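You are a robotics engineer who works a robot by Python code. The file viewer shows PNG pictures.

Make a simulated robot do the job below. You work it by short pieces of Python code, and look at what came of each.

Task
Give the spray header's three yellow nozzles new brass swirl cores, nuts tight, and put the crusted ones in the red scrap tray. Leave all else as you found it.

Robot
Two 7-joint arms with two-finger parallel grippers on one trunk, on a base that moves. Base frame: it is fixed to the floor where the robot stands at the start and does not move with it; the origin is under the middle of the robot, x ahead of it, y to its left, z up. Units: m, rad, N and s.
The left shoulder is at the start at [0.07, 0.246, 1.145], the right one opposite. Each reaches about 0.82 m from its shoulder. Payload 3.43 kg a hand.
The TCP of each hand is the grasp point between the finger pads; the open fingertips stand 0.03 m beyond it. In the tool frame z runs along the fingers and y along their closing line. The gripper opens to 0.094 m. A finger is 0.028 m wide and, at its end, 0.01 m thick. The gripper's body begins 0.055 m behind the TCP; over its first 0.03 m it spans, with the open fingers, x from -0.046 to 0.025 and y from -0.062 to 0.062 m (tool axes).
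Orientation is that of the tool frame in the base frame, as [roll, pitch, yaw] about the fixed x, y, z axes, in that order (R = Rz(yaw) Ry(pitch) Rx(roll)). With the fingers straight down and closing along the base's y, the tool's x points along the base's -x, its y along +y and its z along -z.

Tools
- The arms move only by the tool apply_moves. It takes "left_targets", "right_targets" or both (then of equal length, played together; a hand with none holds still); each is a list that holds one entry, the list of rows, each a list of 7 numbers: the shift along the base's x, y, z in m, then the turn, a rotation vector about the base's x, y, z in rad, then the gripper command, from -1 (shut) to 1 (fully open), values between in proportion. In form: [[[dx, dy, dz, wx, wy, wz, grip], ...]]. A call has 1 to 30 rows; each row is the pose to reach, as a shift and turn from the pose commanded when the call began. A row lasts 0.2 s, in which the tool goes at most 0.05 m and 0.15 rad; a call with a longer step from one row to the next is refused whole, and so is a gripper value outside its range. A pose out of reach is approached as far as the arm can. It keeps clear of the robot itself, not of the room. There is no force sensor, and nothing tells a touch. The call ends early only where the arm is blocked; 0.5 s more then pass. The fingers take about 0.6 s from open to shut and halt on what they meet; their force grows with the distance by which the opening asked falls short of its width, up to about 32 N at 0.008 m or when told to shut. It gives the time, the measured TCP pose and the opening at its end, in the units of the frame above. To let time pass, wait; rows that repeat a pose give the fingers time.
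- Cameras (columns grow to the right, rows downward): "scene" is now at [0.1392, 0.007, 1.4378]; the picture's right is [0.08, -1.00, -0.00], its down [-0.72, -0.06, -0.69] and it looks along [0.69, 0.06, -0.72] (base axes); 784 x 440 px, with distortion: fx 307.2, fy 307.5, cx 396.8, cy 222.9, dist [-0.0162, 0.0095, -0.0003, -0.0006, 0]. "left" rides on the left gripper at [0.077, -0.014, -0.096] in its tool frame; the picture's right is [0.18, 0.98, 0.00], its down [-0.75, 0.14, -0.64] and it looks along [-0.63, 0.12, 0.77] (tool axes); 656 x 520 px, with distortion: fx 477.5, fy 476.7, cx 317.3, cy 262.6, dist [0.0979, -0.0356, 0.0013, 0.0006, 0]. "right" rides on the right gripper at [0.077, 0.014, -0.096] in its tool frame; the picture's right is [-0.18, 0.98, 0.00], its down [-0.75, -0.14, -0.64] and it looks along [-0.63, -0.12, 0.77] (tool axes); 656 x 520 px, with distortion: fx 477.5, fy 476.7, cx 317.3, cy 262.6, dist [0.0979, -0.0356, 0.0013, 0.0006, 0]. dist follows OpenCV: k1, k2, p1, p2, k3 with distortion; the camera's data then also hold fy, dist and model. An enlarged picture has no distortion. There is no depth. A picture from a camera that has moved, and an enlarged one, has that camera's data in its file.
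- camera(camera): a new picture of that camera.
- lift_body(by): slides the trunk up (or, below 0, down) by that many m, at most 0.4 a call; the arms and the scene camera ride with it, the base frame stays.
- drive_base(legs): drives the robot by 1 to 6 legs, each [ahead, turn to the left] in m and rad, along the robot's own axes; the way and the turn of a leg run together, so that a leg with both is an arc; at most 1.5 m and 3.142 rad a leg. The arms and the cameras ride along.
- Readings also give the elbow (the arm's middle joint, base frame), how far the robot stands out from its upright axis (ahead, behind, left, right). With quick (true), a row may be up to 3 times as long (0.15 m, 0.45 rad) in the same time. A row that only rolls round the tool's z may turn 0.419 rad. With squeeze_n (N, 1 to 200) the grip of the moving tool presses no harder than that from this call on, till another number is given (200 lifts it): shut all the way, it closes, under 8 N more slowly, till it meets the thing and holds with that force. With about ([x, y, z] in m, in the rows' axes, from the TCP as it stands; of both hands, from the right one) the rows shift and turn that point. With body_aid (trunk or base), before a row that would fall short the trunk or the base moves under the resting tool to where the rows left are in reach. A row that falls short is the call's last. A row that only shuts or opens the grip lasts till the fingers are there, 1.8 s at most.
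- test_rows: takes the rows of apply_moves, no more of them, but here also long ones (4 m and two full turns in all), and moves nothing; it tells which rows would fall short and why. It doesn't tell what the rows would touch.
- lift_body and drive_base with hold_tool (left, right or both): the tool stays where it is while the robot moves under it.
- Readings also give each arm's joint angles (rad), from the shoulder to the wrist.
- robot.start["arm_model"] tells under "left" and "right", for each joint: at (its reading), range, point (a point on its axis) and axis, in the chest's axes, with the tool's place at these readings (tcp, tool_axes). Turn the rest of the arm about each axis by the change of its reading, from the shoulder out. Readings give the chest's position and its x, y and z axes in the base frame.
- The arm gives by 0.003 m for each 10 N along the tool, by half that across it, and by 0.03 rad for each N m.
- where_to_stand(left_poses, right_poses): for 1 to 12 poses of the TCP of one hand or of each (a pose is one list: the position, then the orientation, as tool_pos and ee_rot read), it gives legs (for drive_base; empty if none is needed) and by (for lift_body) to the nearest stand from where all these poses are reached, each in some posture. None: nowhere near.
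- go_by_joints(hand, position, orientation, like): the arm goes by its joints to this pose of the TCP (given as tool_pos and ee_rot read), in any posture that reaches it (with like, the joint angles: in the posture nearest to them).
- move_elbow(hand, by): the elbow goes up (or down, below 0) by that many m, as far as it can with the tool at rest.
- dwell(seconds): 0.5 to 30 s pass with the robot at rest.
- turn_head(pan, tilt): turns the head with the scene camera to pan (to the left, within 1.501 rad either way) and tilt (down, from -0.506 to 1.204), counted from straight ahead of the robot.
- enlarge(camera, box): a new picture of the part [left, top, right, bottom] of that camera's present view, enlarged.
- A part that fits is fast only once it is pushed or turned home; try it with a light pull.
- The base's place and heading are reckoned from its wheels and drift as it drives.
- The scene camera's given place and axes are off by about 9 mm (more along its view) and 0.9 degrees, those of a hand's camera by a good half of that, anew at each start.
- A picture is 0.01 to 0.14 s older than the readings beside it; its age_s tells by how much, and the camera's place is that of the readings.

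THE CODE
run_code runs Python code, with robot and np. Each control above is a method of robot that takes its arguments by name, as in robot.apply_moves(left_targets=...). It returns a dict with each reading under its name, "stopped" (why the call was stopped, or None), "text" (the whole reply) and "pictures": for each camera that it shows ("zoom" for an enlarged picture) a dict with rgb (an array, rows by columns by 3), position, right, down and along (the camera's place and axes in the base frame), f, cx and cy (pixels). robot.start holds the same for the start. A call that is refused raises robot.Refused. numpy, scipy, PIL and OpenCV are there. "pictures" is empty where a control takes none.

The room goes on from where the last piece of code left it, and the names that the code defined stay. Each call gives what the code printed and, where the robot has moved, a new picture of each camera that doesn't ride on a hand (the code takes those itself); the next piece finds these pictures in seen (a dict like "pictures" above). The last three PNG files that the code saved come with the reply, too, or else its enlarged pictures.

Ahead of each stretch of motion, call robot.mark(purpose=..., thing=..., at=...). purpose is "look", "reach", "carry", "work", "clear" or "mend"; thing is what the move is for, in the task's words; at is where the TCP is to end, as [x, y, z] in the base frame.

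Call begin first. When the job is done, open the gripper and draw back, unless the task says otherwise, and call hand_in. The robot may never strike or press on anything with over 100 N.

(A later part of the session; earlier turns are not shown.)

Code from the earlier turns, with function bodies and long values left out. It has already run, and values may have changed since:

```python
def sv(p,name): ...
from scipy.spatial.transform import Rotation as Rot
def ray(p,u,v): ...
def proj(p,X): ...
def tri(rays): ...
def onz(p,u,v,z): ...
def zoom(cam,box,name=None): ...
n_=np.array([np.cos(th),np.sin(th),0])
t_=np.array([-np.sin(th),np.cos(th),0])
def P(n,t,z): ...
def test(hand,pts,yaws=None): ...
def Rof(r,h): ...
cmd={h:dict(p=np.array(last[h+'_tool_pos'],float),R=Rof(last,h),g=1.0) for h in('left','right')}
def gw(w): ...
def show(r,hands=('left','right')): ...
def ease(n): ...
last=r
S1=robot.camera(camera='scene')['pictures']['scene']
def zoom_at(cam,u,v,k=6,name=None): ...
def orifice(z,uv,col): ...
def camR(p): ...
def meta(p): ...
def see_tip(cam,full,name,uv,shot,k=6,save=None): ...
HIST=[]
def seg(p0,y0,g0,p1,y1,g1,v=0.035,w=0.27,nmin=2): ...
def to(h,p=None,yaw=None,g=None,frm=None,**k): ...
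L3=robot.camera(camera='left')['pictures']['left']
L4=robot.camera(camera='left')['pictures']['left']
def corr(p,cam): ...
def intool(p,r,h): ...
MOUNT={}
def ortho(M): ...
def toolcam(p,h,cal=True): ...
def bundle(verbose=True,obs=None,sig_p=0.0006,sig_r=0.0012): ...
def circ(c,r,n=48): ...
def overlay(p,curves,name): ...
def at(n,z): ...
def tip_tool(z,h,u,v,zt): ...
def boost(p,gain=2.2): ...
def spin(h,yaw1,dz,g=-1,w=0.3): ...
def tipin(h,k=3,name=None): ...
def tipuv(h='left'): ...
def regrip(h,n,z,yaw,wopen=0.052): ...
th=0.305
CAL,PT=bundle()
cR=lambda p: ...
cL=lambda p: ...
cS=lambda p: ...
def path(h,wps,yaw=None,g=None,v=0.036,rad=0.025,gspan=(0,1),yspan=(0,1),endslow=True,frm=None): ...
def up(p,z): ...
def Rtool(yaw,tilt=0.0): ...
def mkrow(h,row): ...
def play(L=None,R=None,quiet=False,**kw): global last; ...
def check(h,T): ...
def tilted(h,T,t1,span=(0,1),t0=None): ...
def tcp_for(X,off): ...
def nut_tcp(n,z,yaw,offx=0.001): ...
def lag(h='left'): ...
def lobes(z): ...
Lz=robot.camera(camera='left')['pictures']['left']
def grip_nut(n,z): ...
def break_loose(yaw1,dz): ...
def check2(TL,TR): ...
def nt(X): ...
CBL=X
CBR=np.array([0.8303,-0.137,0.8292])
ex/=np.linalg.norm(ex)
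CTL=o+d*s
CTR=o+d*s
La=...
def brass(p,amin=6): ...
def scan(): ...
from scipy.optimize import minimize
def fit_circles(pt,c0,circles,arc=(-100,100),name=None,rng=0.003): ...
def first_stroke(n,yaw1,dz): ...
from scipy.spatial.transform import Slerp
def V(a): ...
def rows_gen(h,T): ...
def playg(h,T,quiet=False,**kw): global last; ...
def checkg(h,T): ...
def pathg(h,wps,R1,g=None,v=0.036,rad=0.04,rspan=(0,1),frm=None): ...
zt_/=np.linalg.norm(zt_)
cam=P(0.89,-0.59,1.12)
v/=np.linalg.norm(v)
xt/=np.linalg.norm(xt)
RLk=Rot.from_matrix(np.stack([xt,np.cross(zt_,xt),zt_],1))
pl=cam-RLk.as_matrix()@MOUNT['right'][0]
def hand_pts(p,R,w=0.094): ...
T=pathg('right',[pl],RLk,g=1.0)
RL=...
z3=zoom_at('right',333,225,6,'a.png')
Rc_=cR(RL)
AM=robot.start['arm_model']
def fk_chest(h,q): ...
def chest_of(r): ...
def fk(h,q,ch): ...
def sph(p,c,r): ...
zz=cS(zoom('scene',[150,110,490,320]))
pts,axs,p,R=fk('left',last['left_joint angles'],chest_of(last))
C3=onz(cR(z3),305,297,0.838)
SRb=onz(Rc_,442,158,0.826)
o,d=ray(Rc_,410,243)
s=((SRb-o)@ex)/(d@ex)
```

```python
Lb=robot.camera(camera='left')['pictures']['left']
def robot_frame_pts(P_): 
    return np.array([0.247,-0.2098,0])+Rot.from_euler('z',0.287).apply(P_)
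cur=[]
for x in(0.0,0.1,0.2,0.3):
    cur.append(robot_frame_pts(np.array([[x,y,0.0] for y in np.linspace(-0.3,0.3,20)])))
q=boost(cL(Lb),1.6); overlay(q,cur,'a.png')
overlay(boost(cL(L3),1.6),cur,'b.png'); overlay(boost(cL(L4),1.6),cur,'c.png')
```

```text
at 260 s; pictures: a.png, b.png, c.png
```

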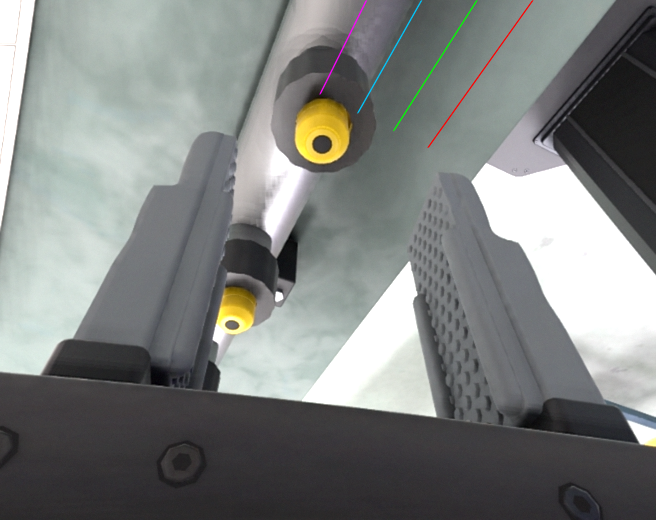

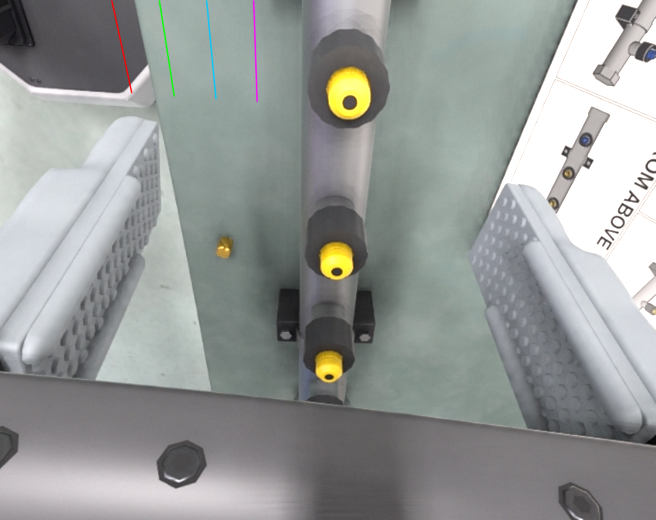

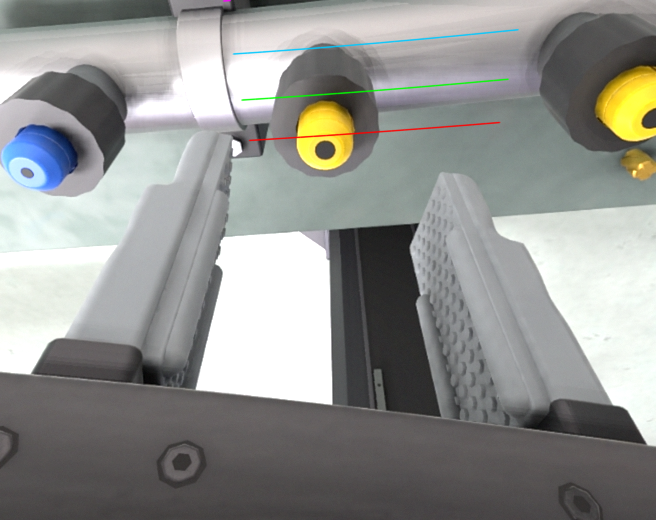

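```python
def rf(X): return Rot.from_euler('z',-0.287).apply(np.array(X)-[0.247,-0.2098,0])
for zz_ in(0.15,0.2,0.25,0.3):
    print(zz_,'L3 base',[rf(onz(cL(L3),*uv,zz_))[:2] for uv in((35,92),(132,92),(148,65),(33,45))],'Lb',[rf(onz(cL(Lb),*uv,zz_))[:2] for uv in((535,143),(553,143),(651,10),(515,175),(487,163))])
def vline(p,a,b):
    o,d1=ray(p,*a); o,d2=ray(p,*b); d=(d1+d2); d[2]=0; return np.array([o[0],o[1],0]),d/np.linalg.norm(d)
for e4 in(((331,231),(333,403)),((341,231),(347,403)),((356,231),(368,403))):
  for eb in(((553,147),(656,290)),((558,135),(656,250))):
    X,e=tri([vline(cL(L4),*e4),vline(cL(Lb),*eb)]); print(rf(X))
print(last['stands out'])
```

```text
0.15 L3 base [array([-0.1404, -0.2536]), array([ 0.0577, -0.2379]), array([ 0.101 , -0.1805]), array([-0.113 , -0.1602])] Lb [array([-0.1298,  0.1437]), array([-0.163 ,  0.1279]), array([-0.128 , -0.1296]), array([-0.1456,  0.2207]), array([-0.0715,  0.2238])]
0.2 L3 base [array([-0.112 , -0.2326]), array([ 0.0763, -0.2177]), array([ 0.1175, -0.1631]), array([-0.0859, -0.1438])] Lb [array([-0.0975,  0.132 ]), array([-0.1289,  0.117 ]), array([-0.0957, -0.1269]), array([-0.1124,  0.205 ]), array([-0.0422,  0.2079])]
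0.25 L3 base [array([-0.0836, -0.2115]), array([ 0.0948, -0.1974]), array([ 0.1339, -0.1457]), array([-0.0589, -0.1274])] Lb [array([-0.0651,  0.1203]), array([-0.0948,  0.1061]), array([-0.0635, -0.1242]), array([-0.0792,  0.1893]), array([-0.0129,  0.192 ])]
0.3 L3 base [array([-0.0553, -0.1905]), array([ 0.1134, -0.1771]), array([ 0.1503, -0.1283]), array([-0.0319, -0.111 ])] Lb [array([-0.0328,  0.1086]), array([-0.0607,  0.0953]), array([-0.0312, -0.1216]), array([-0.0461,  0.1735]), array([0.0164, 0.1761])]
[-0.0657  0.1071  0.    ]
[-0.1601  0.1108  0.    ]
[-0.0054  0.0868  0.    ]
[-0.0796  0.0872  0.    ]
[0.0645 0.0632 0.    ]
[0.0104 0.0608 0.    ]
[0.811, 0.272, 0.368, 0.437]
at 260 s; pictures: none, as the robot has not moved
```

```python
def tri_dist(Pp,a,b,c):
    nrm=np.cross(b-a,c-a); nrm/=np.linalg.norm(nrm); d=(Pp-a)@nrm; Q=Pp-np.outer(d,nrm)
    ins=np.ones(len(Pp),bool); ds=[]
    for u,v in((a,b),(b,c),(c,a)):
        ins&=(np.cross(v-u,Q-u)@nrm)>=0
        s=np.clip((Pp-u)@(v-u)/((v-u)@(v-u)),0,1); ds.append(np.linalg.norm(Pp-u-np.outer(s,v-u),axis=1))
    return np.where(ins,np.abs(d),np.min(ds,0))
def seg_dist(Pp,u,v):
    s=np.clip((Pp-u)@(v-u)/((v-u)@(v-u)),0,1); return np.linalg.norm(Pp-u-np.outer(s,v-u),axis=1)
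TRIS={'card':[(CBL,CBR,CTR),(CBL,CTR,CTL)],
 'strutR':[(P(0.942,-0.308,0.821),P(0.757,-0.297,0.821),P(0.878,-0.305,1.04))],
 'strutL':[(P(0.959,-0.055,0.821),P(0.774,-0.044,0.821),P(0.895,-0.052,1.04))],
 'mailer':[(P(0.84,-0.85,0.82),P(0.84,-1.3,0.82),P(0.99,-1.3,1.09)),(P(0.84,-0.85,0.82),P(0.99,-1.3,1.09),P(0.99,-0.85,1.09))]}
HANDP=np.array([(x,y,z) for x in(-.046,.025) for y in(-.062,0,.062) for z in(-.055,-.085,-0.115)]+[(x,y,z) for x in(0.07,0.11) for y in(-.015,.04) for z in(-.075,-.125)]+[(x,y,z) for x in(-.014,.014) for y in(-.035,.035) for z in(-0.0,-0.03)])
def body(h,q,ch):
    pts,axs,p,R=fk(h,q,ch); S,E,W=pts[1],pts[3],pts[5]
    out=[(S+(E-S)*s,0.062,'upper') for s in np.linspace(0,1,6)]+[(E+(W-E)*s,0.06 if s<0.36 else 0.048,'fore') for s in np.linspace(0.08,0.92,14)]+[(W,0.056,'wrist'),(W+R[:,2]*0.06,0.044,'flange')]
    hp=HANDP*([1,1,1] if h=='right' else [1,-1,1])
    out+=[(x,0.0,'hand') for x in p+hp@R.T]
    return np.array([o[0] for o in out]),np.array([o[1] for o in out]),[o[2] for o in out],p,R
def clear(h,q,ch,detail=False):
    Pp,rr,nm,p,R=body(h,q,ch); D={}
    for k,ts in TRIS.items(): D[k]=np.min([tri_dist(Pp,*t) for t in ts],0)-rr-0.004
    D['wall']=1.10-Pp@n_-rr
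    D['bench']=Pp[:,2]-0.821-rr+np.array([0.02 if n=='hand' else 0 for n in nm])
    D['header']=np.minimum(seg_dist(Pp,P(0.6245,-0.03,0.873),P(0.6245,-0.56,0.873))-0.028,seg_dist(Pp,P(0.6245,-0.09,0.932),P(0.6245,-0.495,0.932))-0.021)-rr
    if detail: return {k:(round(float(v.min()),3),nm[int(v.argmin())]) for k,v in D.items()}
    return np.concatenate(list(D.values()))
def Rgr(al,phi):
    hh=np.cos(phi)*n_+np.sin(phi)*t_; Z=np.array([0,0,1.])
    x=np.cos(al)*hh+np.sin(al)*Z; z=np.sin(al)*hh-np.cos(al)*Z
    return np.stack([x,np.cross(z,x),z],1)
B0=np.array([0.2449,-0.2126,0]); HD=np.array([np.cos(0.287),np.sin(0.287),0])
def chest(fw,z,head=0.287,side=0.0): return B0+HD*fw+side*t_+[0,0,z],Rot.from_euler('z',head).as_matrix()
LIM={h:np.array(AM[h]['range']) for h in AM}
def ik(h,p,R,ch,q0,it=60):
    q=np.array(q0,float)
    for i in range(it):
        pts,axs,pp,RR=fk(h,q,ch); e=np.r_[p-pp,Rot.from_matrix(R@RR.T).as_rotvec()]
        if np.abs(e).max()<1e-5: break
        J=np.vstack([np.cross(axs,pp-pts).T,axs.T]); dq=J.T@np.linalg.solve(J@J.T+1e-5*np.eye(6),e)
        q=np.clip(q+dq*min(1,0.3/np.abs(dq).max()),LIM[h][:,0],LIM[h][:,1])
    return q,np.abs(e).max()
def gpose(al,phi):
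    R=Rgr(al,phi); return up(C3,0.8285)-R@np.array([-0.012,0,0.029]),R
def best_for(h,fw,z,al,phi,q0s):
    ch=chest(fw,z); p,R=gpose(al,phi); best=None
    for q0 in q0s:
        q,e=ik(h,p,R,ch,q0)
        if e>1e-3: continue
        # slide along the null space
        for sgn in(1,-1):
            qq=q.copy(); prev=None
            for k in range(25):
                c=clear(h,qq,ch).min(); m=np.minimum(qq-LIM[h][:,0],LIM[h][:,1]-qq).min()
                if m>0.15 and (best is None or c>best[0]): best=(c,qq.copy())
                pts,axs,pp,RR=fk(h,qq,ch); J=np.vstack([np.cross(axs,pp-pts).T,axs.T]); nv=np.linalg.svd(J)[2][-1]
                nv=nv*(sgn if prev is None else np.sign(nv@prev)); prev=nv
                qq,e=ik(h,p,R,ch,qq+0.15*nv,10)
                if e>1e-3: break
    return best
qR=np.array(last['right_joint angles']); q0s=[qR+[0,0,0,0,0,0,2.2]]
import time; t0=time.time()
for fw in(0.18,0.24):
  for z in(1.145,1.25):
    for al in(35,50):
      for phi in(70,85):
        b=best_for('right',fw,z,np.radians(al),np.radians(phi),q0s)
        print(fw,z,al,phi,None if b is None else (round(b[0],3),np.round(b[1],2),min(clear('right',b[1],chest(fw,z),True).items(),key=lambda k:k[1][0])))
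print(time.time()-t0)
```

```text
0.18 1.145 35 70 None
0.18 1.145 35 85 None
0.18 1.145 50 70 (np.float64(-0.047), array([ 1.13, -0.15,  2.02,  0.56, -1.35, -0.91,  2.49]), ('card', (-0.047, 'fore')))
0.18 1.145 50 85 None
0.18 1.25 35 70 None
0.18 1.25 35 85 None
0.18 1.25 50 70 None
0.18 1.25 50 85 None
0.24 1.145 35 70 (np.float64(-0.045), array([ 1.59, -0.11,  1.04,  0.91, -0.72, -0.7 ,  2.82]), ('card', (-0.045, 'fore')))
0.24 1.145 35 85 (np.float64(-0.044), array([ 1.52, -0.18,  1.07,  0.67, -0.41, -0.95,  2.4 ]), ('card', (-0.044, 'fore')))
0.24 1.145 50 70 (np.float64(-0.04), array([ 1.24,  0.13,  1.56,  1.09, -1.32, -0.64,  2.83]), ('card', (-0.04, 'fore')))
0.24 1.145 50 85 (np.float64(-0.033), array([ 1.15,  0.01,  1.81,  0.82, -1.05, -1.  ,  2.38]), ('card', (-0.033, 'fore')))
0.24 1.25 35 70 (np.float64(-0.048), array([ 1.24, -0.24,  1.18,  0.51, -0.84, -0.73,  2.6 ]), ('card', (-0.048, 'fore')))
0.24 1.25 35 85 None
0.24 1.25 50 70 (np.float64(-0.045), array([ 1.01, -0.04,  1.67,  0.73, -1.21, -0.59,  2.4 ]), ('card', (-0.045, 'fore')))
0.24 1.25 50 85 None
3.4110889434814453
at 260 s; pictures: none, as the robot has not moved
```

```python
def chest_nt(bn,bt,hd,z): return P(bn,bt,z),Rot.from_euler('z',th+hd).as_matrix()
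LEGS=[P(0.535,0.16,0),P(0.535,-0.78,0)]
def stand_clear(bn,bt,hd):
    c,R=chest_nt(bn,bt,hd,0)
    col=c+np.array([(x,y,0) for x in(-0.22,-0.05) for y in(-0.12,0.12)])@R.T
    return np.r_[0.49-col@n_,[np.linalg.norm(c-l)-0.30-0.03 for l in LEGS]]
def solve(h,x0,almax=55,bnmax=0.42,hdr=(-1.3,1.3),fix=None):
    # x: q(7), bn, bt, hd, z, al, phi, c
    def eq(x):
        ch=chest_nt(*x[7:11]); pts,axs,pp,RR=fk(h,x[:7],ch); p,R=gpose(x[11],x[12])
        return np.r_[p-pp,Rot.from_matrix(R@RR.T).as_rotvec()*0.3]
    def ineq(x):
        c=clear(h,x[:7],chest_nt(*x[7:11])); c=c.reshape(-1,len(c)//7)
        return np.r_[c.min(0)-x[13],stand_clear(*x[7:10])-0.03]
    lo=LIM[h][:,0]+0.15; hi=LIM[h][:,1]-0.15; lo[3]=0.45
    bnds=list(zip(lo,hi))+[(0.1,bnmax),(-0.9,0.5),hdr,(1.05,1.25),(np.radians(10),np.radians(almax)),(-2.2,2.2),(-0.1,0.1)]
    s=minimize(lambda x:-x[13]*10,x0,method='SLSQP',bounds=bnds,constraints=[dict(type='eq',fun=eq),dict(type='ineq',fun=ineq)],options=dict(maxiter=80))
    x=s.x; ok=np.abs(eq(x)).max()<1e-3 and ineq(x).min()>-2e-3
    return ok,x
def rep(h,ok,x):
    print(h,ok,'c',round(x[13],3),'q',np.round(x[:7],2),'base',np.round(x[7:11],3),'al,phi',np.round(np.degrees(x[11:13])), {k:v for k,v in clear(h,x[:7],chest_nt(*x[7:11]),True).items() if v[0]<0.06})
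t0=time.time(); SOL=[]
for h,x0 in (('right',[1.15,0.01,1.81,0.82,-1.05,-1.0,2.38,0.35,-0.45,0.3,1.12,0.9,1.5,0.0]),('right',[1.15,0.3,1.81,0.82,-1.05,-1.0,2.38,0.3,-0.45,0.9,1.12,0.9,1.5,0.0]),
             ('left',[1.15,0.01,1.81,0.82,-1.05,-1.0,2.38,0.35,-0.1,-0.3,1.12,0.8,-1.5,0.0]),('left',[1.15,0.3,1.81,0.82,-1.05,-1.0,2.38,0.25,0.0,-0.9,1.12,0.8,-1.5,0.0])):
    ok,x=solve(h,np.array(x0)); rep(h,ok,x); SOL.append((h,x))
print(time.time()-t0)
```

```text
right True c 0.032 q [ 1.48  0.37  1.48  1.2  -1.09 -0.63  2.85] base [ 0.409 -0.442  0.403  1.05 ] al,phi [53. 84.] {'card': (0.032, 'fore'), 'strutR': (0.032, 'wrist'), 'wall': (0.032, 'hand'), 'bench': (0.043, 'hand')}
right True c -0.051 q [ 1.05  0.99  1.75  0.45 -1.06 -0.31  2.85] base [0.122 0.277 0.436 1.165] al,phi [55. -3.] {'card': (-0.051, 'wrist'), 'strutL': (0.011, 'hand'), 'bench': (0.042, 'hand'), 'header': (0.028, 'fore')}
left True c -0.051 q [ 1.63  1.1   1.05  0.74 -0.63 -0.42  2.7 ] base [ 0.174 -0.617 -0.274  1.055] al,phi [55. -3.] {'card': (-0.051, 'wrist'), 'strutL': (0.011, 'hand'), 'bench': (0.042, 'hand'), 'header': (0.008, 'fore')}
left True c -0.041 q [ 1.53  1.39  0.81  0.83 -0.44 -0.66  2.63] base [ 0.145 -0.31  -0.859  1.213] al,phi [ 29. -31.] {'card': (-0.041, 'fore'), 'strutL': (-0.019, 'fore'), 'wall': (0.02, 'hand'), 'bench': (0.052, 'hand')}
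10.285417795181274
at 260 s; pictures: none, as the robot has not moved
```

```python
rng=np.random.default_rng(0)
def seed(h,bn,bt,hd,z,al,phi):
    ch=chest_nt(bn,bt,hd,z); p,R=gpose(al,phi); best=None
    for k in range(25):
        q0=np.array([1.3,0.4,1.5,0.9,-1,-0.8,0])+rng.normal(size=7)*[0.4,0.4,0.4,0.2,1.2,1.2,2]
        q,e=ik(h,p,R,ch,np.clip(q0,LIM[h][:,0],LIM[h][:,1]),40)
        c=clear(h,q,ch).min()-e*2
        if best is None or c>best[0]: best=(c,q)
    return np.r_[best[1],bn,bt,hd,z,al,phi,0]
t0=time.time()
for h,a in (('left',(0.2,0.1,-1.0,1.1,0.8,-1.5)),('left',(0.4,-0.16,-0.5,1.1,0.8,-1.5)),('left',(0.4,-0.2,-0.9,1.2,0.3,-1.5)),('right',(0.4,-0.44,0.3,1.1,0.9,1.5)),('right',(0.35,-0.44,0.8,1.1,0.9,1.5)),('right',(0.4,-0.3,1.0,1.24,0.3,1.5))):
    ok,x=solve(h,seed(h,*a)); rep(h,ok,x); SOL.append((h,x))
print(time.time()-t0)
```

```text
left True c 0.007 q [ 1.31  1.21  1.7   0.88 -0.7  -0.83  2.48] base [ 0.178  0.207 -1.137  1.051] al,phi [ 52. -76.] {'card': (0.007, 'fore'), 'strutL': (0.007, 'hand'), 'wall': (0.039, 'hand'), 'bench': (0.044, 'hand')}
left True c 0.007 q [ 0.69  1.42  2.29  1.79 -0.88 -0.84  2.53] base [ 0.368 -0.163 -0.48   1.057] al,phi [ 52. -76.] {'card': (0.009, 'fore'), 'strutL': (0.007, 'hand'), 'wall': (0.039, 'hand'), 'bench': (0.044, 'hand')}
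left True c 0.024 q [ 1.99  0.71 -0.85  1.67  1.46 -0.9   0.48] base [ 0.407 -0.404 -0.812  1.25 ] al,phi [ 10. -93.] {'card': (0.024, 'fore'), 'strutL': (0.03, 'hand'), 'wall': (0.024, 'hand'), 'bench': (0.056, 'hand')}
right True c 0.032 q [ 1.37  0.46  1.54  1.23 -1.2  -0.6   2.85] base [ 0.405 -0.442  0.462  1.087] al,phi [53. 84.] {'card': (0.032, 'fore'), 'strutR': (0.032, 'wrist'), 'wall': (0.032, 'hand'), 'bench': (0.043, 'hand')}
right True c 0.032 q [ 0.96  0.99  1.98  1.43 -1.36 -0.61  2.85] base [ 0.357 -0.459  0.85   1.125] al,phi [53. 84.] {'card': (0.032, 'fore'), 'strutR': (0.032, 'wrist'), 'wall': (0.032, 'hand'), 'bench': (0.043, 'hand')}
right True c 0.026 q [ 2.08  0.8   0.13  1.7  -0.66 -0.37  2.5 ] base [ 0.407 -0.217  0.811  1.25 ] al,phi [15. 91.] {'card': (0.026, 'fore'), 'wall': (0.026, 'hand'), 'bench': (0.055, 'hand')}
32.094019412994385
at 260 s; pictures: none, as the robot has not moved
```

```python
def solve_fixed(h,x0,base,almax=55):
    ch=chest_nt(*base)
    def eq(x):
        pts,axs,pp,RR=fk(h,x[:7],ch); p,R=gpose(x[7],x[8]); return np.r_[p-pp,Rot.from_matrix(R@RR.T).as_rotvec()*0.3]
    def ineq(x):
        c=clear(h,x[:7],ch); return c.reshape(-1,len(c)//7).min(0)-x[9]
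    lo=LIM[h][:,0]+0.2; hi=LIM[h][:,1]-0.25; lo[3]=0.5
    s=minimize(lambda x:-x[9]*10,x0,method='SLSQP',bounds=list(zip(lo,hi))+[(0.2,np.radians(almax)),(0.8,2.0),(-0.1,0.1)],constraints=[dict(type='eq',fun=eq),dict(type='ineq',fun=ineq)],options=dict(maxiter=50))
    return np.abs(eq(s.x)).max()<1e-3,s.x
x0=np.array([1.2,0.6,1.7,1.25,-1.25,-0.6,2.7,0.92,1.47,0.02])
for base in [(0.40,-0.44,0.2),(0.40,-0.44,0.4),(0.37,-0.44,0.5),(0.37,-0.44,0.7),(0.34,-0.44,0.7),(0.34,-0.44,0.9),(0.40,-0.38,0.4),(0.37,-0.38,0.7),(0.40,-0.32,0.5)]:
    ok,x=solve_fixed('right',x0,base+(1.143,)); print(base,ok,round(x[9],3),np.round(x[:7],2),np.round(np.degrees(x[7:9])),np.round(stand_clear(*base).min(),3))
```

```text
(0.4, -0.44, 0.2) True -0.014 [ 1.16 -0.12  1.79  0.62 -1.18 -0.67  2.48] [55. 78.] 0.036
(0.4, -0.44, 0.4) True 0.023 [ 1.11  0.22  1.89  0.87 -1.06 -0.84  2.37] [55. 91.] 0.036
(0.37, -0.44, 0.5) True 0.019 [ 1.1   0.33  1.95  0.84 -0.99 -0.9   2.3 ] [55. 93.] 0.048
(0.37, -0.44, 0.7) True 0.031 [ 0.97  0.78  1.96  1.33 -1.33 -0.62  2.72] [55. 85.] 0.048
(0.34, -0.44, 0.7) True 0.024 [ 0.96  0.66  2.11  1.06 -1.07 -0.86  2.39] [55. 91.] 0.062
(0.34, -0.44, 0.9) True 0.03 [ 0.66  1.03  2.32  1.4  -1.22 -0.67  2.59] [55. 86.] 0.062
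(0.4, -0.38, 0.4) True 0.027 [ 1.04  0.45  1.92  1.16 -1.15 -0.81  2.48] [55. 89.] 0.089
(0.37, -0.38, 0.7) True 0.03 [ 0.69  0.89  2.3   1.47 -1.34 -0.76  2.66] [55. 86.] 0.081
(0.4, -0.32, 0.5) True 0.029 [ 0.85  0.8   2.08  1.48 -1.22 -0.77  2.56] [55. 88.] 0.076
at 260 s; pictures: none, as the robot has not moved
```

```python
def sim(h,q,T,ch):
    out=[]; q=np.array(q,float)
    for p,R,g in T:
        q,e=ik(h,np.array(p),R.as_matrix(),ch,q,30); out.append((q.copy(),e))
    return out
s=sim('right',HIST[-1][1]['right_joint angles'],T,chest_of(last)); print(np.round(s[-1][0],3),last['right_joint angles'])
for base in [(0.40,-0.279,0.5),(0.40,-0.279,0.65),(0.38,-0.279,0.65),(0.41,-0.279,0.55),(0.40,-0.34,0.5)]:
    ok,x=solve_fixed('right',np.array([0.85,0.8,2.08,1.48,-1.22,-0.77,2.56,0.95,1.53,0.02]),base+(1.143,)); pts=fk('right',x[:7],chest_nt(*base,1.143))[0]
    print(base,ok,round(x[9],3),np.round(x[:7],2),np.round(np.degrees(x[7:9])),'S',nt(pts[1]),'E',nt(pts[3]),'W',nt(pts[5]))
print(nt(chest_of(last)[0]))
```

```text
[ 1.727  0.549  1.495  0.963 -1.025 -1.118 -1.377] [1.749, 0.541, 1.454, 0.965, -1.004, -1.101, -1.375]
(0.4, -0.279, 0.5) True 0.025 [ 0.76  0.89  2.17  1.52 -1.09 -0.87  2.43] [55. 91.] S [ 0.5793 -0.4616  1.1431] E [ 0.8127 -0.5723  1.0089] W [ 1.0136 -0.3069  0.964 ]
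(0.4, -0.279, 0.65) True 0.027 [ 0.55  1.14  2.32  1.68 -1.04 -0.73  2.4 ] [55. 90.] S [ 0.6046 -0.4328  1.1431] E [ 0.8303 -0.581   1.0345] W [ 1.0112 -0.3069  0.964 ]
(0.38, -0.279, 0.65) True 0.022 [ 0.6   1.09  2.32  1.57 -0.95 -0.83  2.32] [55. 92.] S [ 0.5846 -0.4328  1.1431] E [ 0.8157 -0.5675  1.0286] W [ 1.0174 -0.3068  0.964 ]
(0.41, -0.279, 0.55) True 0.028 [ 0.64  0.98  2.26  1.64 -1.19 -0.79  2.52] [55. 89.] S [ 0.5982 -0.4524  1.1431] E [ 0.8219 -0.5833  1.0107] W [ 1.0068 -0.3069  0.964 ]
(0.4, -0.34, 0.5) True 0.03 [ 0.84  0.74  2.1   1.46 -1.32 -0.77  2.64] [55. 86.] S [ 0.5793 -0.5226  1.1431] E [ 0.8242 -0.5903  1.0011] W [ 1.0001 -0.3066  0.964 ]
[ 0.1704 -0.274   1.1366]
at 260 s; pictures: none, as the robot has not moved
```

```python
ALG,PHG=np.radians(55),np.radians(89)
Gp,Gm=gpose(ALG,PHG); RG=Rot.from_matrix(Gm); print('grasp TCP',nt(Gp))
FW=0.238; TURN=0.57
c0,R0_=chest_of(last)
def chest2(fw,turn): return c0+HD*fw,Rot.from_euler('z',turn).as_matrix()@R0_
def sim_base(h,q,p,R,f0,f1,n=12):
    out=[]
    for s in np.linspace(0,1,n+1)[1:]:
        ch=chest2(*(np.array(f0)+(np.array(f1)-f0)*s)); q,e=ik(h,p,R.as_matrix(),ch,q,30); out.append((q.copy(),e,ch))
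    return out
def summary(h,res,ch=None):
    cs=[clear(h,r[0],ch if ch is not None else r[2]).min() for r in res]; k=int(np.argmin(cs)); chk=ch if ch is not None else res[k][2]
    d=clear(h,res[k][0],chk,True); w=min(d.items(),key=lambda kv:kv[1][0])
    Q=np.array([r[0] for r in res]); m=np.minimum(Q-LIM[h][:,0],LIM[h][:,1]-Q).min(0)
    che=ch if ch is not None else res[-1][2]; pts=fk(h,res[-1][0],che)[0]
    print('  err',round(max(r[1] for r in res),4),'minclear',round(cs[k],3),w,'at',k,'/',len(res),'limit margin',np.round(m,2),'max dq',np.round(np.abs(np.diff(Q,axis=0)).max(),2),'\n   q',np.round(Q[-1],2),'E',nt(pts[3]),'W',nt(pts[5]))
q=np.array(last['right_joint angles'])
r1=sim_base('right',q,pl,RLk,(0,0),(FW,0)); print('drive'); summary('right',r1)
d=(RG*RLk.inv()); print('rotation',np.degrees(d.magnitude()), 'about tool z', (RLk.inv()*RG).as_rotvec())
E1=P(Gp@n_,-0.47,0.96)
# backward from the best final posture
ch1=chest2(FW,TURN); ch0=chest2(FW,0)
ok,x=solve_fixed('right',np.array([0.64,0.98,2.26,1.64,-1.19,-0.79,2.52,0.95,1.55,0.02]),(ch1[0]@n_,ch1[0]@t_,0.287+TURN-th,ch1[0][2])); print(ok,x)
qF,e=ik('right',Gp,Gm,ch1,x[:7]); print(clear('right',qF,ch1,True))
Tb=pathg('right',[Gp-0.03*t_+[0,0,0.03],Gp-0.09*t_+[0,0,0.045],E1],RG,frm=(Gp,RG,0))
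rb=sim('right',qF,Tb,ch1); print('corridor backward'); summary('right',rb,ch1)
rb2=sim_base('right',rb[-1][0],E1,RG,(FW,TURN),(FW,0)); print('unturn'); summary('right',rb2)
```

```text
grasp TCP [ 1.011  -0.1513  0.855 ]
drive
  err 0.0 minclear 0.071 ('card', (0.071, 'hand')) at 1 / 12 limit margin [0.95 1.03 1.13 0.34 1.54 1.74 1.69] max dq 0.13 
   q [ 2.01  1.25  1.31  2.17 -1.32 -1.12 -0.76] E [ 0.5805 -0.7928  1.181 ] W [ 0.8119 -0.5506  1.2055]
rotation 138.97600471587825 about tool z [ 0.8213 -0.4824 -2.2308]
True [ 0.6328  0.9904  2.2856  1.6569 -1.1962 -0.801   2.543   0.9599  1.5386
  0.0283]
{'card': (0.029, 'fore'), 'strutR': (0.037, 'fore'), 'strutL': (0.089, 'hand'), 'mailer': (0.222, 'upper'), 'wall': (0.028, 'hand'), 'bench': (0.042, 'hand'), 'header': (0.081, 'upper')}
corridor backward
  err 0.0 minclear 0.023 ('strutR', (0.023, 'hand')) at 3 / 11 limit margin [1.42 0.58 0.04 0.67 1.71 1.68 0.48] max dq 0.29 
   q [ 0.4   1.99  2.19  1.73  0.25 -1.18  1.6 ] E [ 0.7226 -0.6963  1.231 ] W [ 1.0083 -0.6256  1.069 ]
unturn
  err 0.0 minclear 0.028 ('wall', (0.028, 'hand')) at 9 / 12 limit margin [1.44 0.65 0.   0.81 2.18 1.15 0.58] max dq 0.18 
   q [ 1.    0.68  2.34  1.21 -0.69 -1.72  2.42] E [ 0.6826 -0.6954  1.0259] W [ 1.0083 -0.6256  1.0691]
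at 260 s; pictures: none, as the robot has not moved
```

```python
def nullsweep(h,p,R,ch,q0):
    q,e=ik(h,p,R,ch,q0); out=[]
    if e>1e-3: return out
    for sgn in(1,-1):
        qq=q.copy(); prev=None
        for k in range(45):
            pts,axs,pp,RR=fk(h,qq,ch); m=np.minimum(qq-LIM[h][:,0],LIM[h][:,1]-qq).min()
            out.append((pts[3][2],clear(h,qq,ch).min(),m,qq.copy()))
            J=np.vstack([np.cross(axs,pp-pts).T,axs.T]); nv=np.linalg.svd(J)[2][-1]
            nv=nv*(sgn if prev is None else np.sign(nv@prev)); prev=nv
            qq,e=ik(h,p,R,ch,qq+0.08*nv,10)
            if e>1e-3: break
    return out
def corr_pt(tt): return P(Gp@n_+0.002,tt,np.interp(tt,[-0.47,-0.26,-0.19,Gp@t_],[0.95,0.90,0.885,Gp[2]]))
for fw,turn,side in((0.238,0.57,0),(0.238,0.45,-0.07),(0.238,0.42,-0.13)):
    ch=chest2(fw,turn); ch=(ch[0]+side*t_,ch[1]); print(fw,turn,side)
    q=qF.copy()
    for tt in(Gp@t_,-0.2,-0.27,-0.35,-0.42,-0.47):
        o=nullsweep('right',corr_pt(tt),Gm,ch,q); g=[a for a in o if a[1]>0.02 and a[2]>0.12]
        if not g: print('  ',round(tt,2),'none',len(o)); continue
        b=max(g,key=lambda a:min(a[1],0.028)*10+a[2]*0.1); q=b[3]
        print('  ',round(tt,2),'elbow z',round(min(a[0] for a in g),3),round(max(a[0] for a in g),3),'best',round(b[0],3),round(b[1],3),round(b[2],2),np.round(q,2))
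```

```text
0.238 0.57 0
   -0.15 elbow z 0.99 1.098 best 1.066 0.026 0.69 [ 1.09  1.09  1.69  1.64 -0.88 -0.58  2.31]
   -0.2 elbow z 1.031 1.177 best 1.136 0.026 0.76 [ 1.69  1.22  1.03  1.75 -0.44 -0.52  1.99]
   -0.27 elbow z 1.088 1.295 best 1.126 0.026 0.7 [ 1.55  1.45  1.24  1.81 -0.5  -0.71  2.05]
   -0.35 elbow z 1.007 1.162 best 1.128 0.026 0.69 [ 1.58  1.66  1.27  1.82 -0.41 -0.93  2.02]
   -0.42 elbow z 0.968 1.233 best 1.145 0.026 0.74 [ 1.3   1.79  1.54  1.78 -0.25 -1.11  1.94]
   -0.47 elbow z 0.966 1.313 best 1.154 0.026 0.7 [ 1.25  1.86  1.59  1.71 -0.14 -1.26  1.9 ]
0.238 0.45 -0.07
   -0.15 elbow z 0.947 1.105 best 1.082 0.026 0.76 [ 1.37  0.66  1.37  1.35 -0.69 -0.5   2.24]
   -0.2 elbow z 0.963 1.185 best 1.166 0.026 0.99 [ 1.78  0.71  0.86  1.52  0.05 -0.43  1.71]
   -0.27 elbow z 0.992 1.281 best 1.142 0.026 0.86 [ 1.68  1.01  1.08  1.65 -0.39 -0.56  2.02]
   -0.35 elbow z 1.044 1.302 best 1.14 0.026 0.78 [ 1.71  1.25  1.11  1.74 -0.41 -0.74  2.05]
   -0.42 elbow z 1.092 1.313 best 1.132 0.026 0.76 [ 1.66  1.44  1.23  1.75 -0.4  -0.94  2.07]
   -0.47 elbow z 1.124 1.309 best 1.13 0.026 0.78 [ 1.57  1.55  1.36  1.74 -0.35 -1.09  2.07]
0.238 0.42 -0.13
   -0.15 elbow z 0.956 1.095 best 1.072 0.026 0.73 [ 1.35  0.41  1.39  1.12 -0.68 -0.54  2.27]
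   -0.2 elbow z 0.958 1.183 best 1.132 0.026 0.94 [ 1.6   0.55  1.1   1.34 -0.32 -0.45  2.06]
   -0.27 elbow z 0.966 1.267 best 1.172 0.026 0.99 [ 1.8   0.71  0.88  1.52 -0.01 -0.46  1.79]
   -0.35 elbow z 1.005 1.294 best 1.184 0.026 0.85 [ 1.94  0.94  0.79  1.66 -0.05 -0.56  1.8 ]
   -0.42 elbow z 1.04 1.31 best 1.161 0.026 0.78 [ 1.9   1.2   0.92  1.73 -0.29 -0.75  1.99]
   -0.47 elbow z 1.075 1.318 best 1.141 0.026 0.77 [ 1.78  1.37  1.13  1.74 -0.38 -0.92  2.09]
at 260 s; pictures: none, as the robot has not moved
```

```python
def swing_twist(R0,R1,sign):
    z0=R0.as_matrix()[:,2]; z1=R1.as_matrix()[:,2]; ax=np.cross(z0,z1); ang=np.arctan2(np.linalg.norm(ax),z0@z1)
    sw=ax/np.linalg.norm(ax)*ang; psi=((Rot.from_rotvec(sw)*R0).inv()*R1).as_rotvec()[2]
    if sign and np.sign(psi)!=sign: psi+=sign*2*np.pi
    return sw,psi
def path_st(h,wps,R1,sign,g=None,frm=None,step=0.14,rad=0.04,warp=1.0):
    p0,R0,g0=frm if frm is not None else (cmd[h]['p'],cmd[h]['R'],cmd[h]['g'])
    sw,psi=swing_twist(R0,R1,sign)
    Rs=lambda s: Rot.from_rotvec(sw*s)*R0*Rot.from_rotvec([0,0,psi*s])
    tot=sum((Rs(a+0.01)*Rs(a).inv()).magnitude() for a in np.arange(0,1,0.01))
    n=int(np.ceil(tot/step))+1; w=np.ones(n); w[0]=w[-1]=0.5; ss=np.cumsum(w)/w.sum()
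    fine=path(h,wps,v=0.002,rad=rad,frm=(p0,0,g0)); F=np.array([p0]+[f[0] for f in fine]); d=np.r_[0,np.cumsum(np.linalg.norm(np.diff(F,axis=0),axis=1))]
    g1=g0 if g is None else g
    return [(np.array([np.interp(s**warp*d[-1],d,F[:,i]) for i in range(3)]),Rs(s),g0+(g1-g0)*s) for s in ss]
E1=P(Gp@n_,-0.46,0.97)
T2=path_st('right',[P(0.92,-0.54,1.04),E1],RG,+1,g=gw(0.036),frm=(pl,RLk,1.0),warp=1.3); print(len(T2),swing_twist(RLk,RG,1))
r2=sim('right',r1[-1][0],T2,ch0); print('to entrance'); summary('right',r2,ch0)
r3=sim_base('right',r2[-1][0],E1,RG,(FW,0),(FW,TURN)); print('turn'); summary('right',r3)
def corridor(frm): return pathg('right',[P(Gp@n_+0.002,-0.26,0.945),P(Gp@n_+0.001,-0.19,0.90),Gp+[0,0,0.02]-0.01*t_,Gp],RG,frm=frm,v=0.02)
T4=corridor((E1,RG,0)); r4=sim('right',r3[-1][0],T4,ch1); print('corridor'); summary('right',r4,ch1)
for (p,R,g),(qq,e) in zip(T4,r4): print(nt(p),round(clear('right',qq,ch1).min(),3),np.round(fk('right',qq,ch1)[0][3][2],3),np.round(qq,2))
```

```text
30 (array([0.3418, 0.4588, 0.4899]), np.float64(3.9142957988438405))
to entrance
  err 0.0 minclear 0.028 ('wall', (0.028, 'hand')) at 29 / 30 limit margin [0.96 1.13 1.25 0.35 1.56 1.6  1.14] max dq 0.11 
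   q [ 1.81  0.73  0.99  1.23  0.14 -1.27  1.86] E [ 0.6994 -0.7052  1.176 ] W [ 1.0083 -0.6156  1.079 ]
turn
  err 0.0 minclear 0.028 ('wall', (0.028, 'hand')) at 4 / 12 limit margin [0.74 0.6  1.58 0.76 2.41 1.37 0.71] max dq 0.12 
   q [ 2.2   1.97  0.98  1.75 -0.46 -1.49  2.29] E [ 0.689  -0.7195  1.0709] W [ 1.0083 -0.6156  1.079 ]
corridor
  err 0.0 minclear 0.009 ('card', (0.009, 'fore')) at 17 / 20 limit margin [0.73 0.61 1.59 0.64 2.31 1.39 0.71] max dq 0.1 
   q [ 1.68  1.01  0.93  1.65 -0.17 -0.38  1.74] E [ 0.8679 -0.5574  1.1382] W [ 1.0083 -0.3069  0.964 ]
[ 1.011  -0.4546  0.9693] 0.028 1.072 [ 2.2   1.96  0.97  1.76 -0.46 -1.48  2.29]
[ 1.0111 -0.4456  0.9682] 0.027 1.073 [ 2.21  1.95  0.96  1.77 -0.48 -1.44  2.29]
[ 1.0112 -0.4332  0.9667] 0.027 1.075 [ 2.21  1.93  0.94  1.79 -0.49 -1.4   2.29]
[ 1.0114 -0.418   0.9648] 0.027 1.078 [ 2.22  1.9   0.91  1.81 -0.51 -1.34  2.28]
[ 1.0116 -0.4004  0.9625] 0.027 1.083 [ 2.22  1.87  0.88  1.83 -0.53 -1.28  2.28]
[ 1.0118 -0.3807  0.9601] 0.027 1.089 [ 2.23  1.83  0.84  1.84 -0.54 -1.2   2.27]
[ 1.012  -0.3593  0.9574] 0.027 1.098 [ 2.23  1.77  0.8   1.86 -0.55 -1.12  2.26]
[ 1.0122 -0.3368  0.9546] 0.026 1.109 [ 2.24  1.7   0.75  1.86 -0.55 -1.03  2.24]
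[ 1.0124 -0.3134  0.9517] 0.026 1.122 [ 2.23  1.62  0.71  1.87 -0.54 -0.93  2.21]
[ 1.0127 -0.2897  0.9484] 0.026 1.137 [ 2.22  1.53  0.68  1.87 -0.51 -0.83  2.17]
[ 1.0127 -0.2665  0.9425] 0.026 1.151 [ 2.19  1.44  0.67  1.86 -0.46 -0.73  2.12]
[ 1.0127 -0.2446  0.9336] 0.026 1.161 [ 2.13  1.35  0.68  1.84 -0.39 -0.64  2.05]
[ 1.0125 -0.2249  0.9224] 0.026 1.165 [ 2.06  1.27  0.71  1.82 -0.34 -0.57  1.98]
[ 1.0122 -0.2069  0.9106] 0.022 1.166 [ 1.98  1.2   0.75  1.79 -0.29 -0.52  1.92]
[ 1.0119 -0.1907  0.8993] 0.016 1.163 [ 1.91  1.15  0.79  1.76 -0.25 -0.47  1.88]
[ 1.0115 -0.1766  0.8883] 0.012 1.158 [ 1.85  1.1   0.83  1.73 -0.23 -0.44  1.84]
[ 1.0111 -0.1656  0.8777] 0.01 1.153 [ 1.79  1.06  0.86  1.7  -0.21 -0.41  1.81]
[ 1.011  -0.158   0.8679] 0.009 1.147 [ 1.74  1.04  0.89  1.68 -0.19 -0.4   1.78]
[ 1.011  -0.1538  0.8598] 0.009 1.141 [ 1.7   1.02  0.92  1.66 -0.18 -0.39  1.76]
[ 1.011  -0.1513  0.855 ] 0.01 1.138 [ 1.68  1.01  0.93  1.65 -0.17 -0.38  1.74]
at 260 s; pictures: none, as the robot has not moved
```

```python
LFT=np.array([-np.sin(0.287),np.cos(0.287),0])
LT=up(B0+HD*0.34+LFT*0.22,1.14)
TL=path('left',[LT],v=0.04)
print(len(TL))
if check('left',TL):
    robot.mark(purpose='clear',thing='left hand out of the way, to fetch the third new core',at=list(LT))
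    r=play(L=TL)
    robot.mark(purpose='reach',thing='third new brass swirl core, behind the card',at=list(Gp))
    r=robot.drive_base(legs=[[FW,0.0]],hold_tool='right'); last=r; print(r['text'])
    RL2=robot.camera(camera='right')['pictures']['right']; sv(RL2,'a.png'); print(brass(RL2),proj(cR(RL2),C3))
```

```text
9
t 262.4 stopped None
  left [0.5078 0.0941 1.1414] err mm [-0.9 -0.5  1.4] rot err [ 0.002 -0.004 -0.001] w 0.0536 q [2.073, 1.148, 1.696, 2.224, -0.106, -2.424, -2.337]
time: 267.8
left_tool_pos: [0.7422, 0.1629, 1.1412]
left_ee_rot: [-3.139, 0.0, -1.012]
left_gripper_width: 0.0536
left_joint angles: [2.04, 1.148, 1.728, 2.227, -0.103, -2.438, -2.318]
left_elbow: [0.5262, 0.3899, 1.2099]
right_tool_pos: [1.0245, -0.1867, 1.0615]
right_ee_rot: [-2.432, 0.063, -0.779]
right_gripper_width: 0.0929
right_joint angles: [1.986, 1.237, 1.33, 2.171, -1.34, -1.124, -0.744]
right_elbow: [0.8003, -0.5826, 1.1842]
trunk travel left (down, up): [-0.72, 0.12]
robot x, y, heading: [0.4776, -0.143, 0.286]
stands out: [0.575, 0.272, 0.565, 0.58]
chest position: [0.4779, -0.1433, 1.1411]
chest axes: [[0.9595, 0.2816, -0.0006], [-0.2816, 0.9595, 0.0], [0.0005, 0.0001, 1.0]]
head pan, tilt: [0.0, 0.798]
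[(np.float64(335.7692307692308), np.float64(226.8021978021978), np.int64(91))] [[333.9949 235.0036]]
at 268 s; pictures: scene, a.png
```

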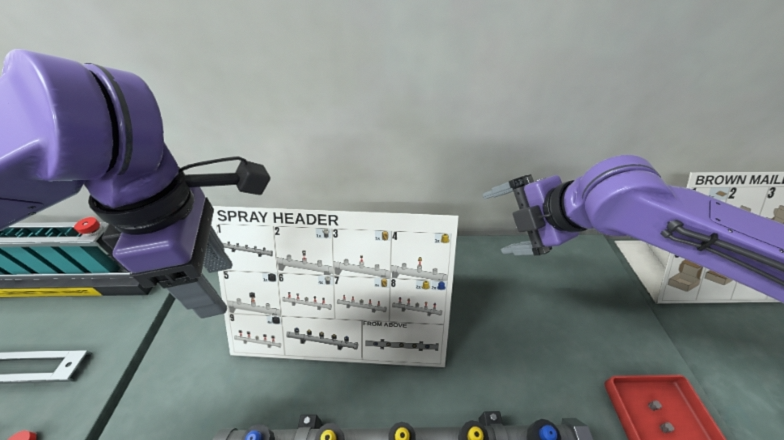

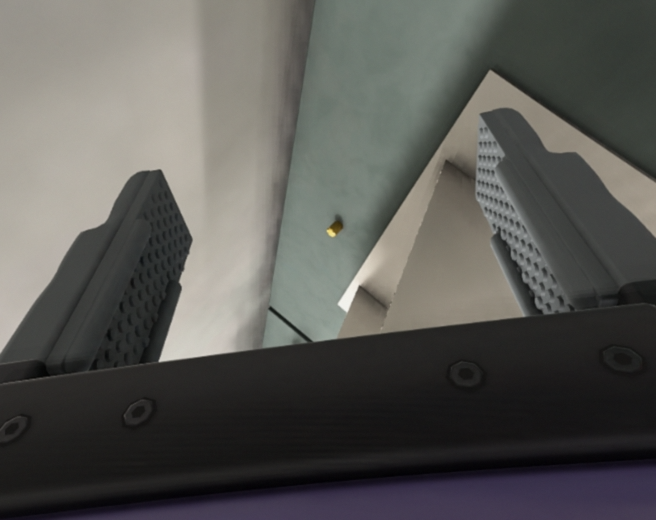

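```python
def resync(h):
    cmd[h]['p']=np.array(last[h+'_tool_pos'],float); cmd[h]['R']=Rof(last,h)
resync('left'); resync('right')
S3=robot.camera(camera='scene')['pictures']['scene']
zt3=zoom('scene',[400,195,520,265],'a.png')
for nme,a,b in(('TR',(469,140),(458.5,215.5)),('BR',(453,268),(444.5,367)),('BL',(287,250),(230,353))):
    X,e=tri([ray(cS(S1),*a),ray(cS(S3),*b)]); print(nme,nt(X),e)
overlay(cS(S3),[np.array([CBL,CBR,CTR,CTL,CBL]),np.array([P(1.091,-0.8,0.821),P(1.091,0.2,0.821)]),np.array([PT['y1'],PT['y3']])],'b.png')
chn=chest_of(last)
T2=path_st('right',[P(0.92,-0.54,1.04),E1],RG,+1,g=gw(0.036),warp=1.3); print(len(T2))
r2=sim('right',last['right_joint angles'],T2,chn); summary('right',r2,chn); print(checkg('right',T2))
```

```text
TR [ 0.9051 -0.3906  1.0878] [5.558836819612473e-05, 5.558836819613097e-05]
BR [ 0.7617 -0.3835  0.8138] [0.000998643771149462, 0.0009986437711495507]
BL [0.7978 0.0525 0.8015] [0.00015441872430536598, 0.00015441872430553514]
30
  err 0.0 minclear 0.028 ('wall', (0.028, 'hand')) at 29 / 30 limit margin [0.98 1.15 1.24 0.35 1.54 1.62 1.14] max dq 0.11 
   q [ 1.8   0.75  1.01  1.25  0.11 -1.25  1.86] E [ 0.7014 -0.7105  1.177 ] W [ 1.0083 -0.6156  1.079 ]
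right hand would fall short: row 24, 25, 26, 27, 28, 29, 30 (row 24: joint 3, 7 at its end (1 is at the shoulder); short by 0.002 m and 1.501 rad; another posture of the arm reaches the last pose; with body_aid the robot looks for a place from which the rows are in reach)
False
at 268 s; pictures: scene, a.png, b.png
```

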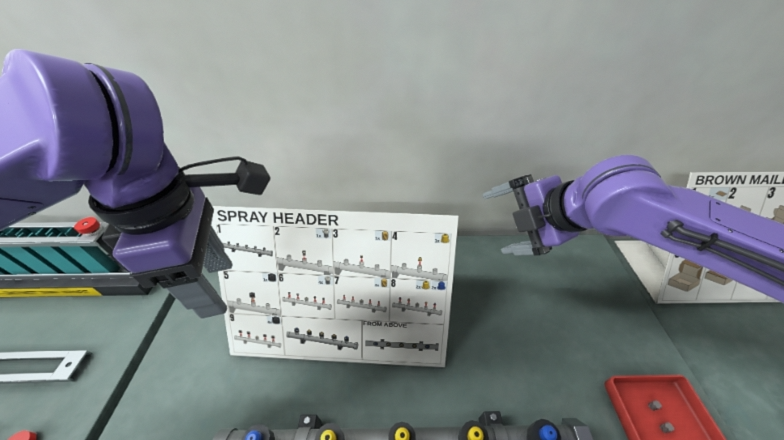

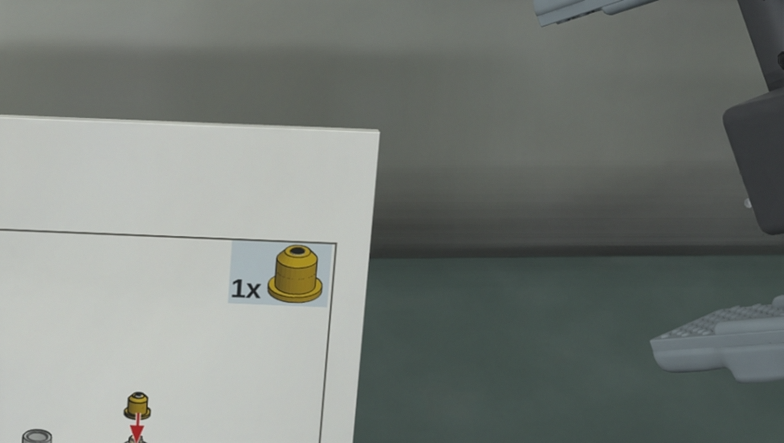

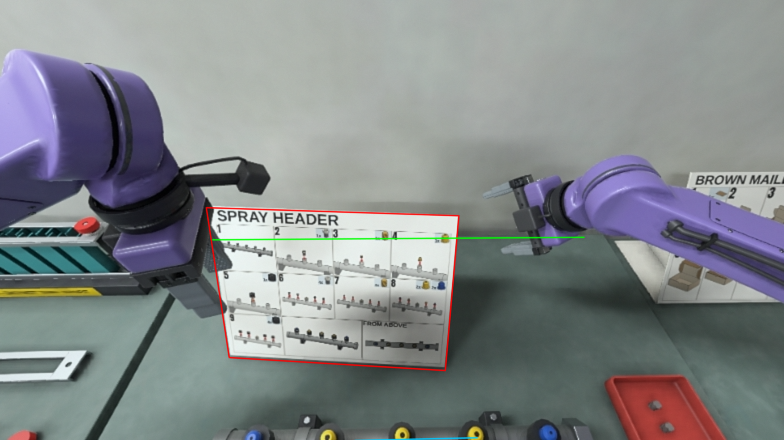

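```python
def rows_gen(h,T):
    rows=[]; prev=np.zeros(3)
    for p,R,g in T:
        w=(R*cmd[h]['R'].inv()).as_rotvec(); a=np.linalg.norm(w)
        if a>1e-6:
            w2=w/a*(a-2*np.pi)
            if np.linalg.norm(w2-prev)<np.linalg.norm(w-prev): w=w2
        prev=w; rows.append([float(x) for x in (np.array(p)-cmd[h]['p'])]+[float(x) for x in w]+[float(g)])
    return rows
W_=np.array(rows_gen('right',T2))[:,3:6]; print(np.linalg.norm(np.diff(W_,axis=0),axis=1).max())
if checkg('right',T2):
    r=playg('right',T2[:15]); 
    r=playg('right',T2[15:])
    print(clear('right',last['right_joint angles'],chest_of(last),True))
    RL3=robot.camera(camera='right')['pictures']['right']; sv(RL3,'a.png'); print(brass(RL3),proj(cR(RL3),C3))
```

```text
0.17355699361868432
t 271.3 stopped None
  right [ 1.0545 -0.2125  1.0226] err mm [ 0.   1.5 -0.9] rot err [-0.003  0.004  0.002] w 0.0649 q [1.922, 1.246, 1.222, 1.861, -0.705, -1.047, 0.454]
t 274.9 stopped None
  right [ 1.103  -0.1346  0.9698] err mm [ 0.6  0.6 -0.2] rot err [-0.001  0.002 -0.005] w 0.0361 q [1.808, 0.744, 0.997, 1.255, 0.12, -1.239, 1.864]
{'card': (0.109, 'hand'), 'strutR': (0.161, 'hand'), 'strutL': (0.399, 'hand'), 'mailer': (0.166, 'fore'), 'wall': (0.027, 'hand'), 'bench': (0.157, 'hand'), 'header': (0.165, 'upper')}
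[] [[ 289.8246 -154.5811]]
at 275 s; pictures: scene, a.png
```

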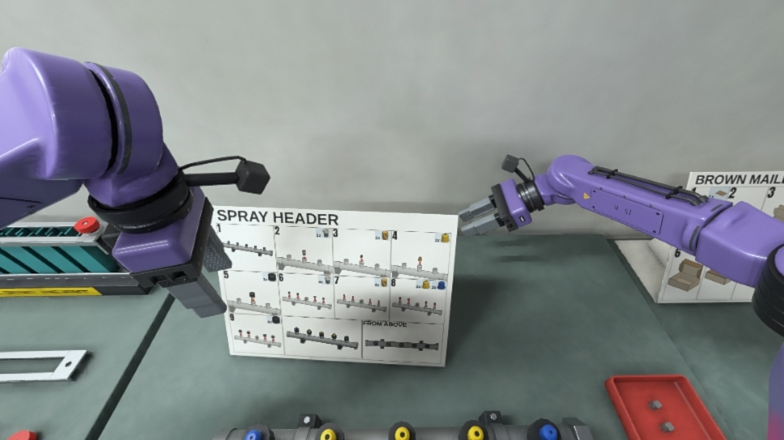

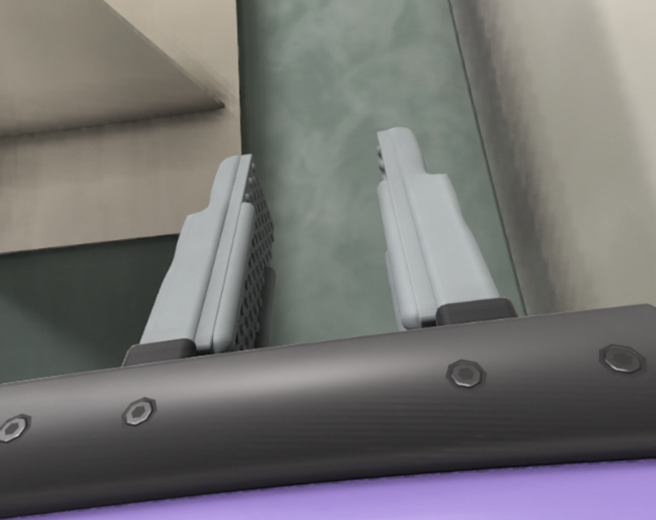

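```python
print('strut foot',nt(onz(cR(RL3),224,105,0.826)),'bench back',nt(onz(cR(RL3),490,170,0.821)))
r=robot.drive_base(legs=[[0.0,TURN]],hold_tool='right'); last=r; print(r['text'])
resync('left'); resync('right'); print(nt(cmd['right']['p']),(cmd['right']['R']*RG.inv()).as_rotvec())
r=robot.turn_head(pan=-TURN,tilt=0.8)
RL4=robot.camera(camera='right')['pictures']['right']; sv(RL4,'a.png')
```

```text
strut foot [ 0.9437 -0.3106  0.826 ] bench back [ 1.0963 -0.3865  0.821 ]
time: 280.3
left_tool_pos: [0.5385, 0.2556, 1.1414]
left_ee_rot: [3.141, 0.002, -0.452]
left_gripper_width: 0.0536
left_joint angles: [2.047, 1.15, 1.719, 2.229, -0.106, -2.431, -2.323]
left_elbow: [0.2379, 0.3326, 1.2116]
right_tool_pos: [1.1024, -0.1409, 0.9706]
right_ee_rot: [3.138, -0.96, 1.849]
right_gripper_width: 0.0361
right_joint angles: [2.143, 1.962, 1.007, 1.773, -0.456, -1.45, 2.262]
right_elbow: [0.8724, -0.491, 1.0789]
trunk travel left (down, up): [-0.721, 0.119]
robot x, y, heading: [0.4774, -0.1418, 0.847]
stands out: [0.459, 0.272, 0.565, 0.646]
chest position: [0.4777, -0.1436, 1.1408]
chest axes: [[0.6641, 0.7476, -0.0001], [-0.7476, 0.6641, 0.0001], [0.0001, 0.0, 1.0]]
head pan, tilt: [0.0, 0.798]
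[ 1.0092 -0.4654  0.9706] [ 0.0006 -0.002  -0.0123]
at 282 s; pictures: scene, a.png
```

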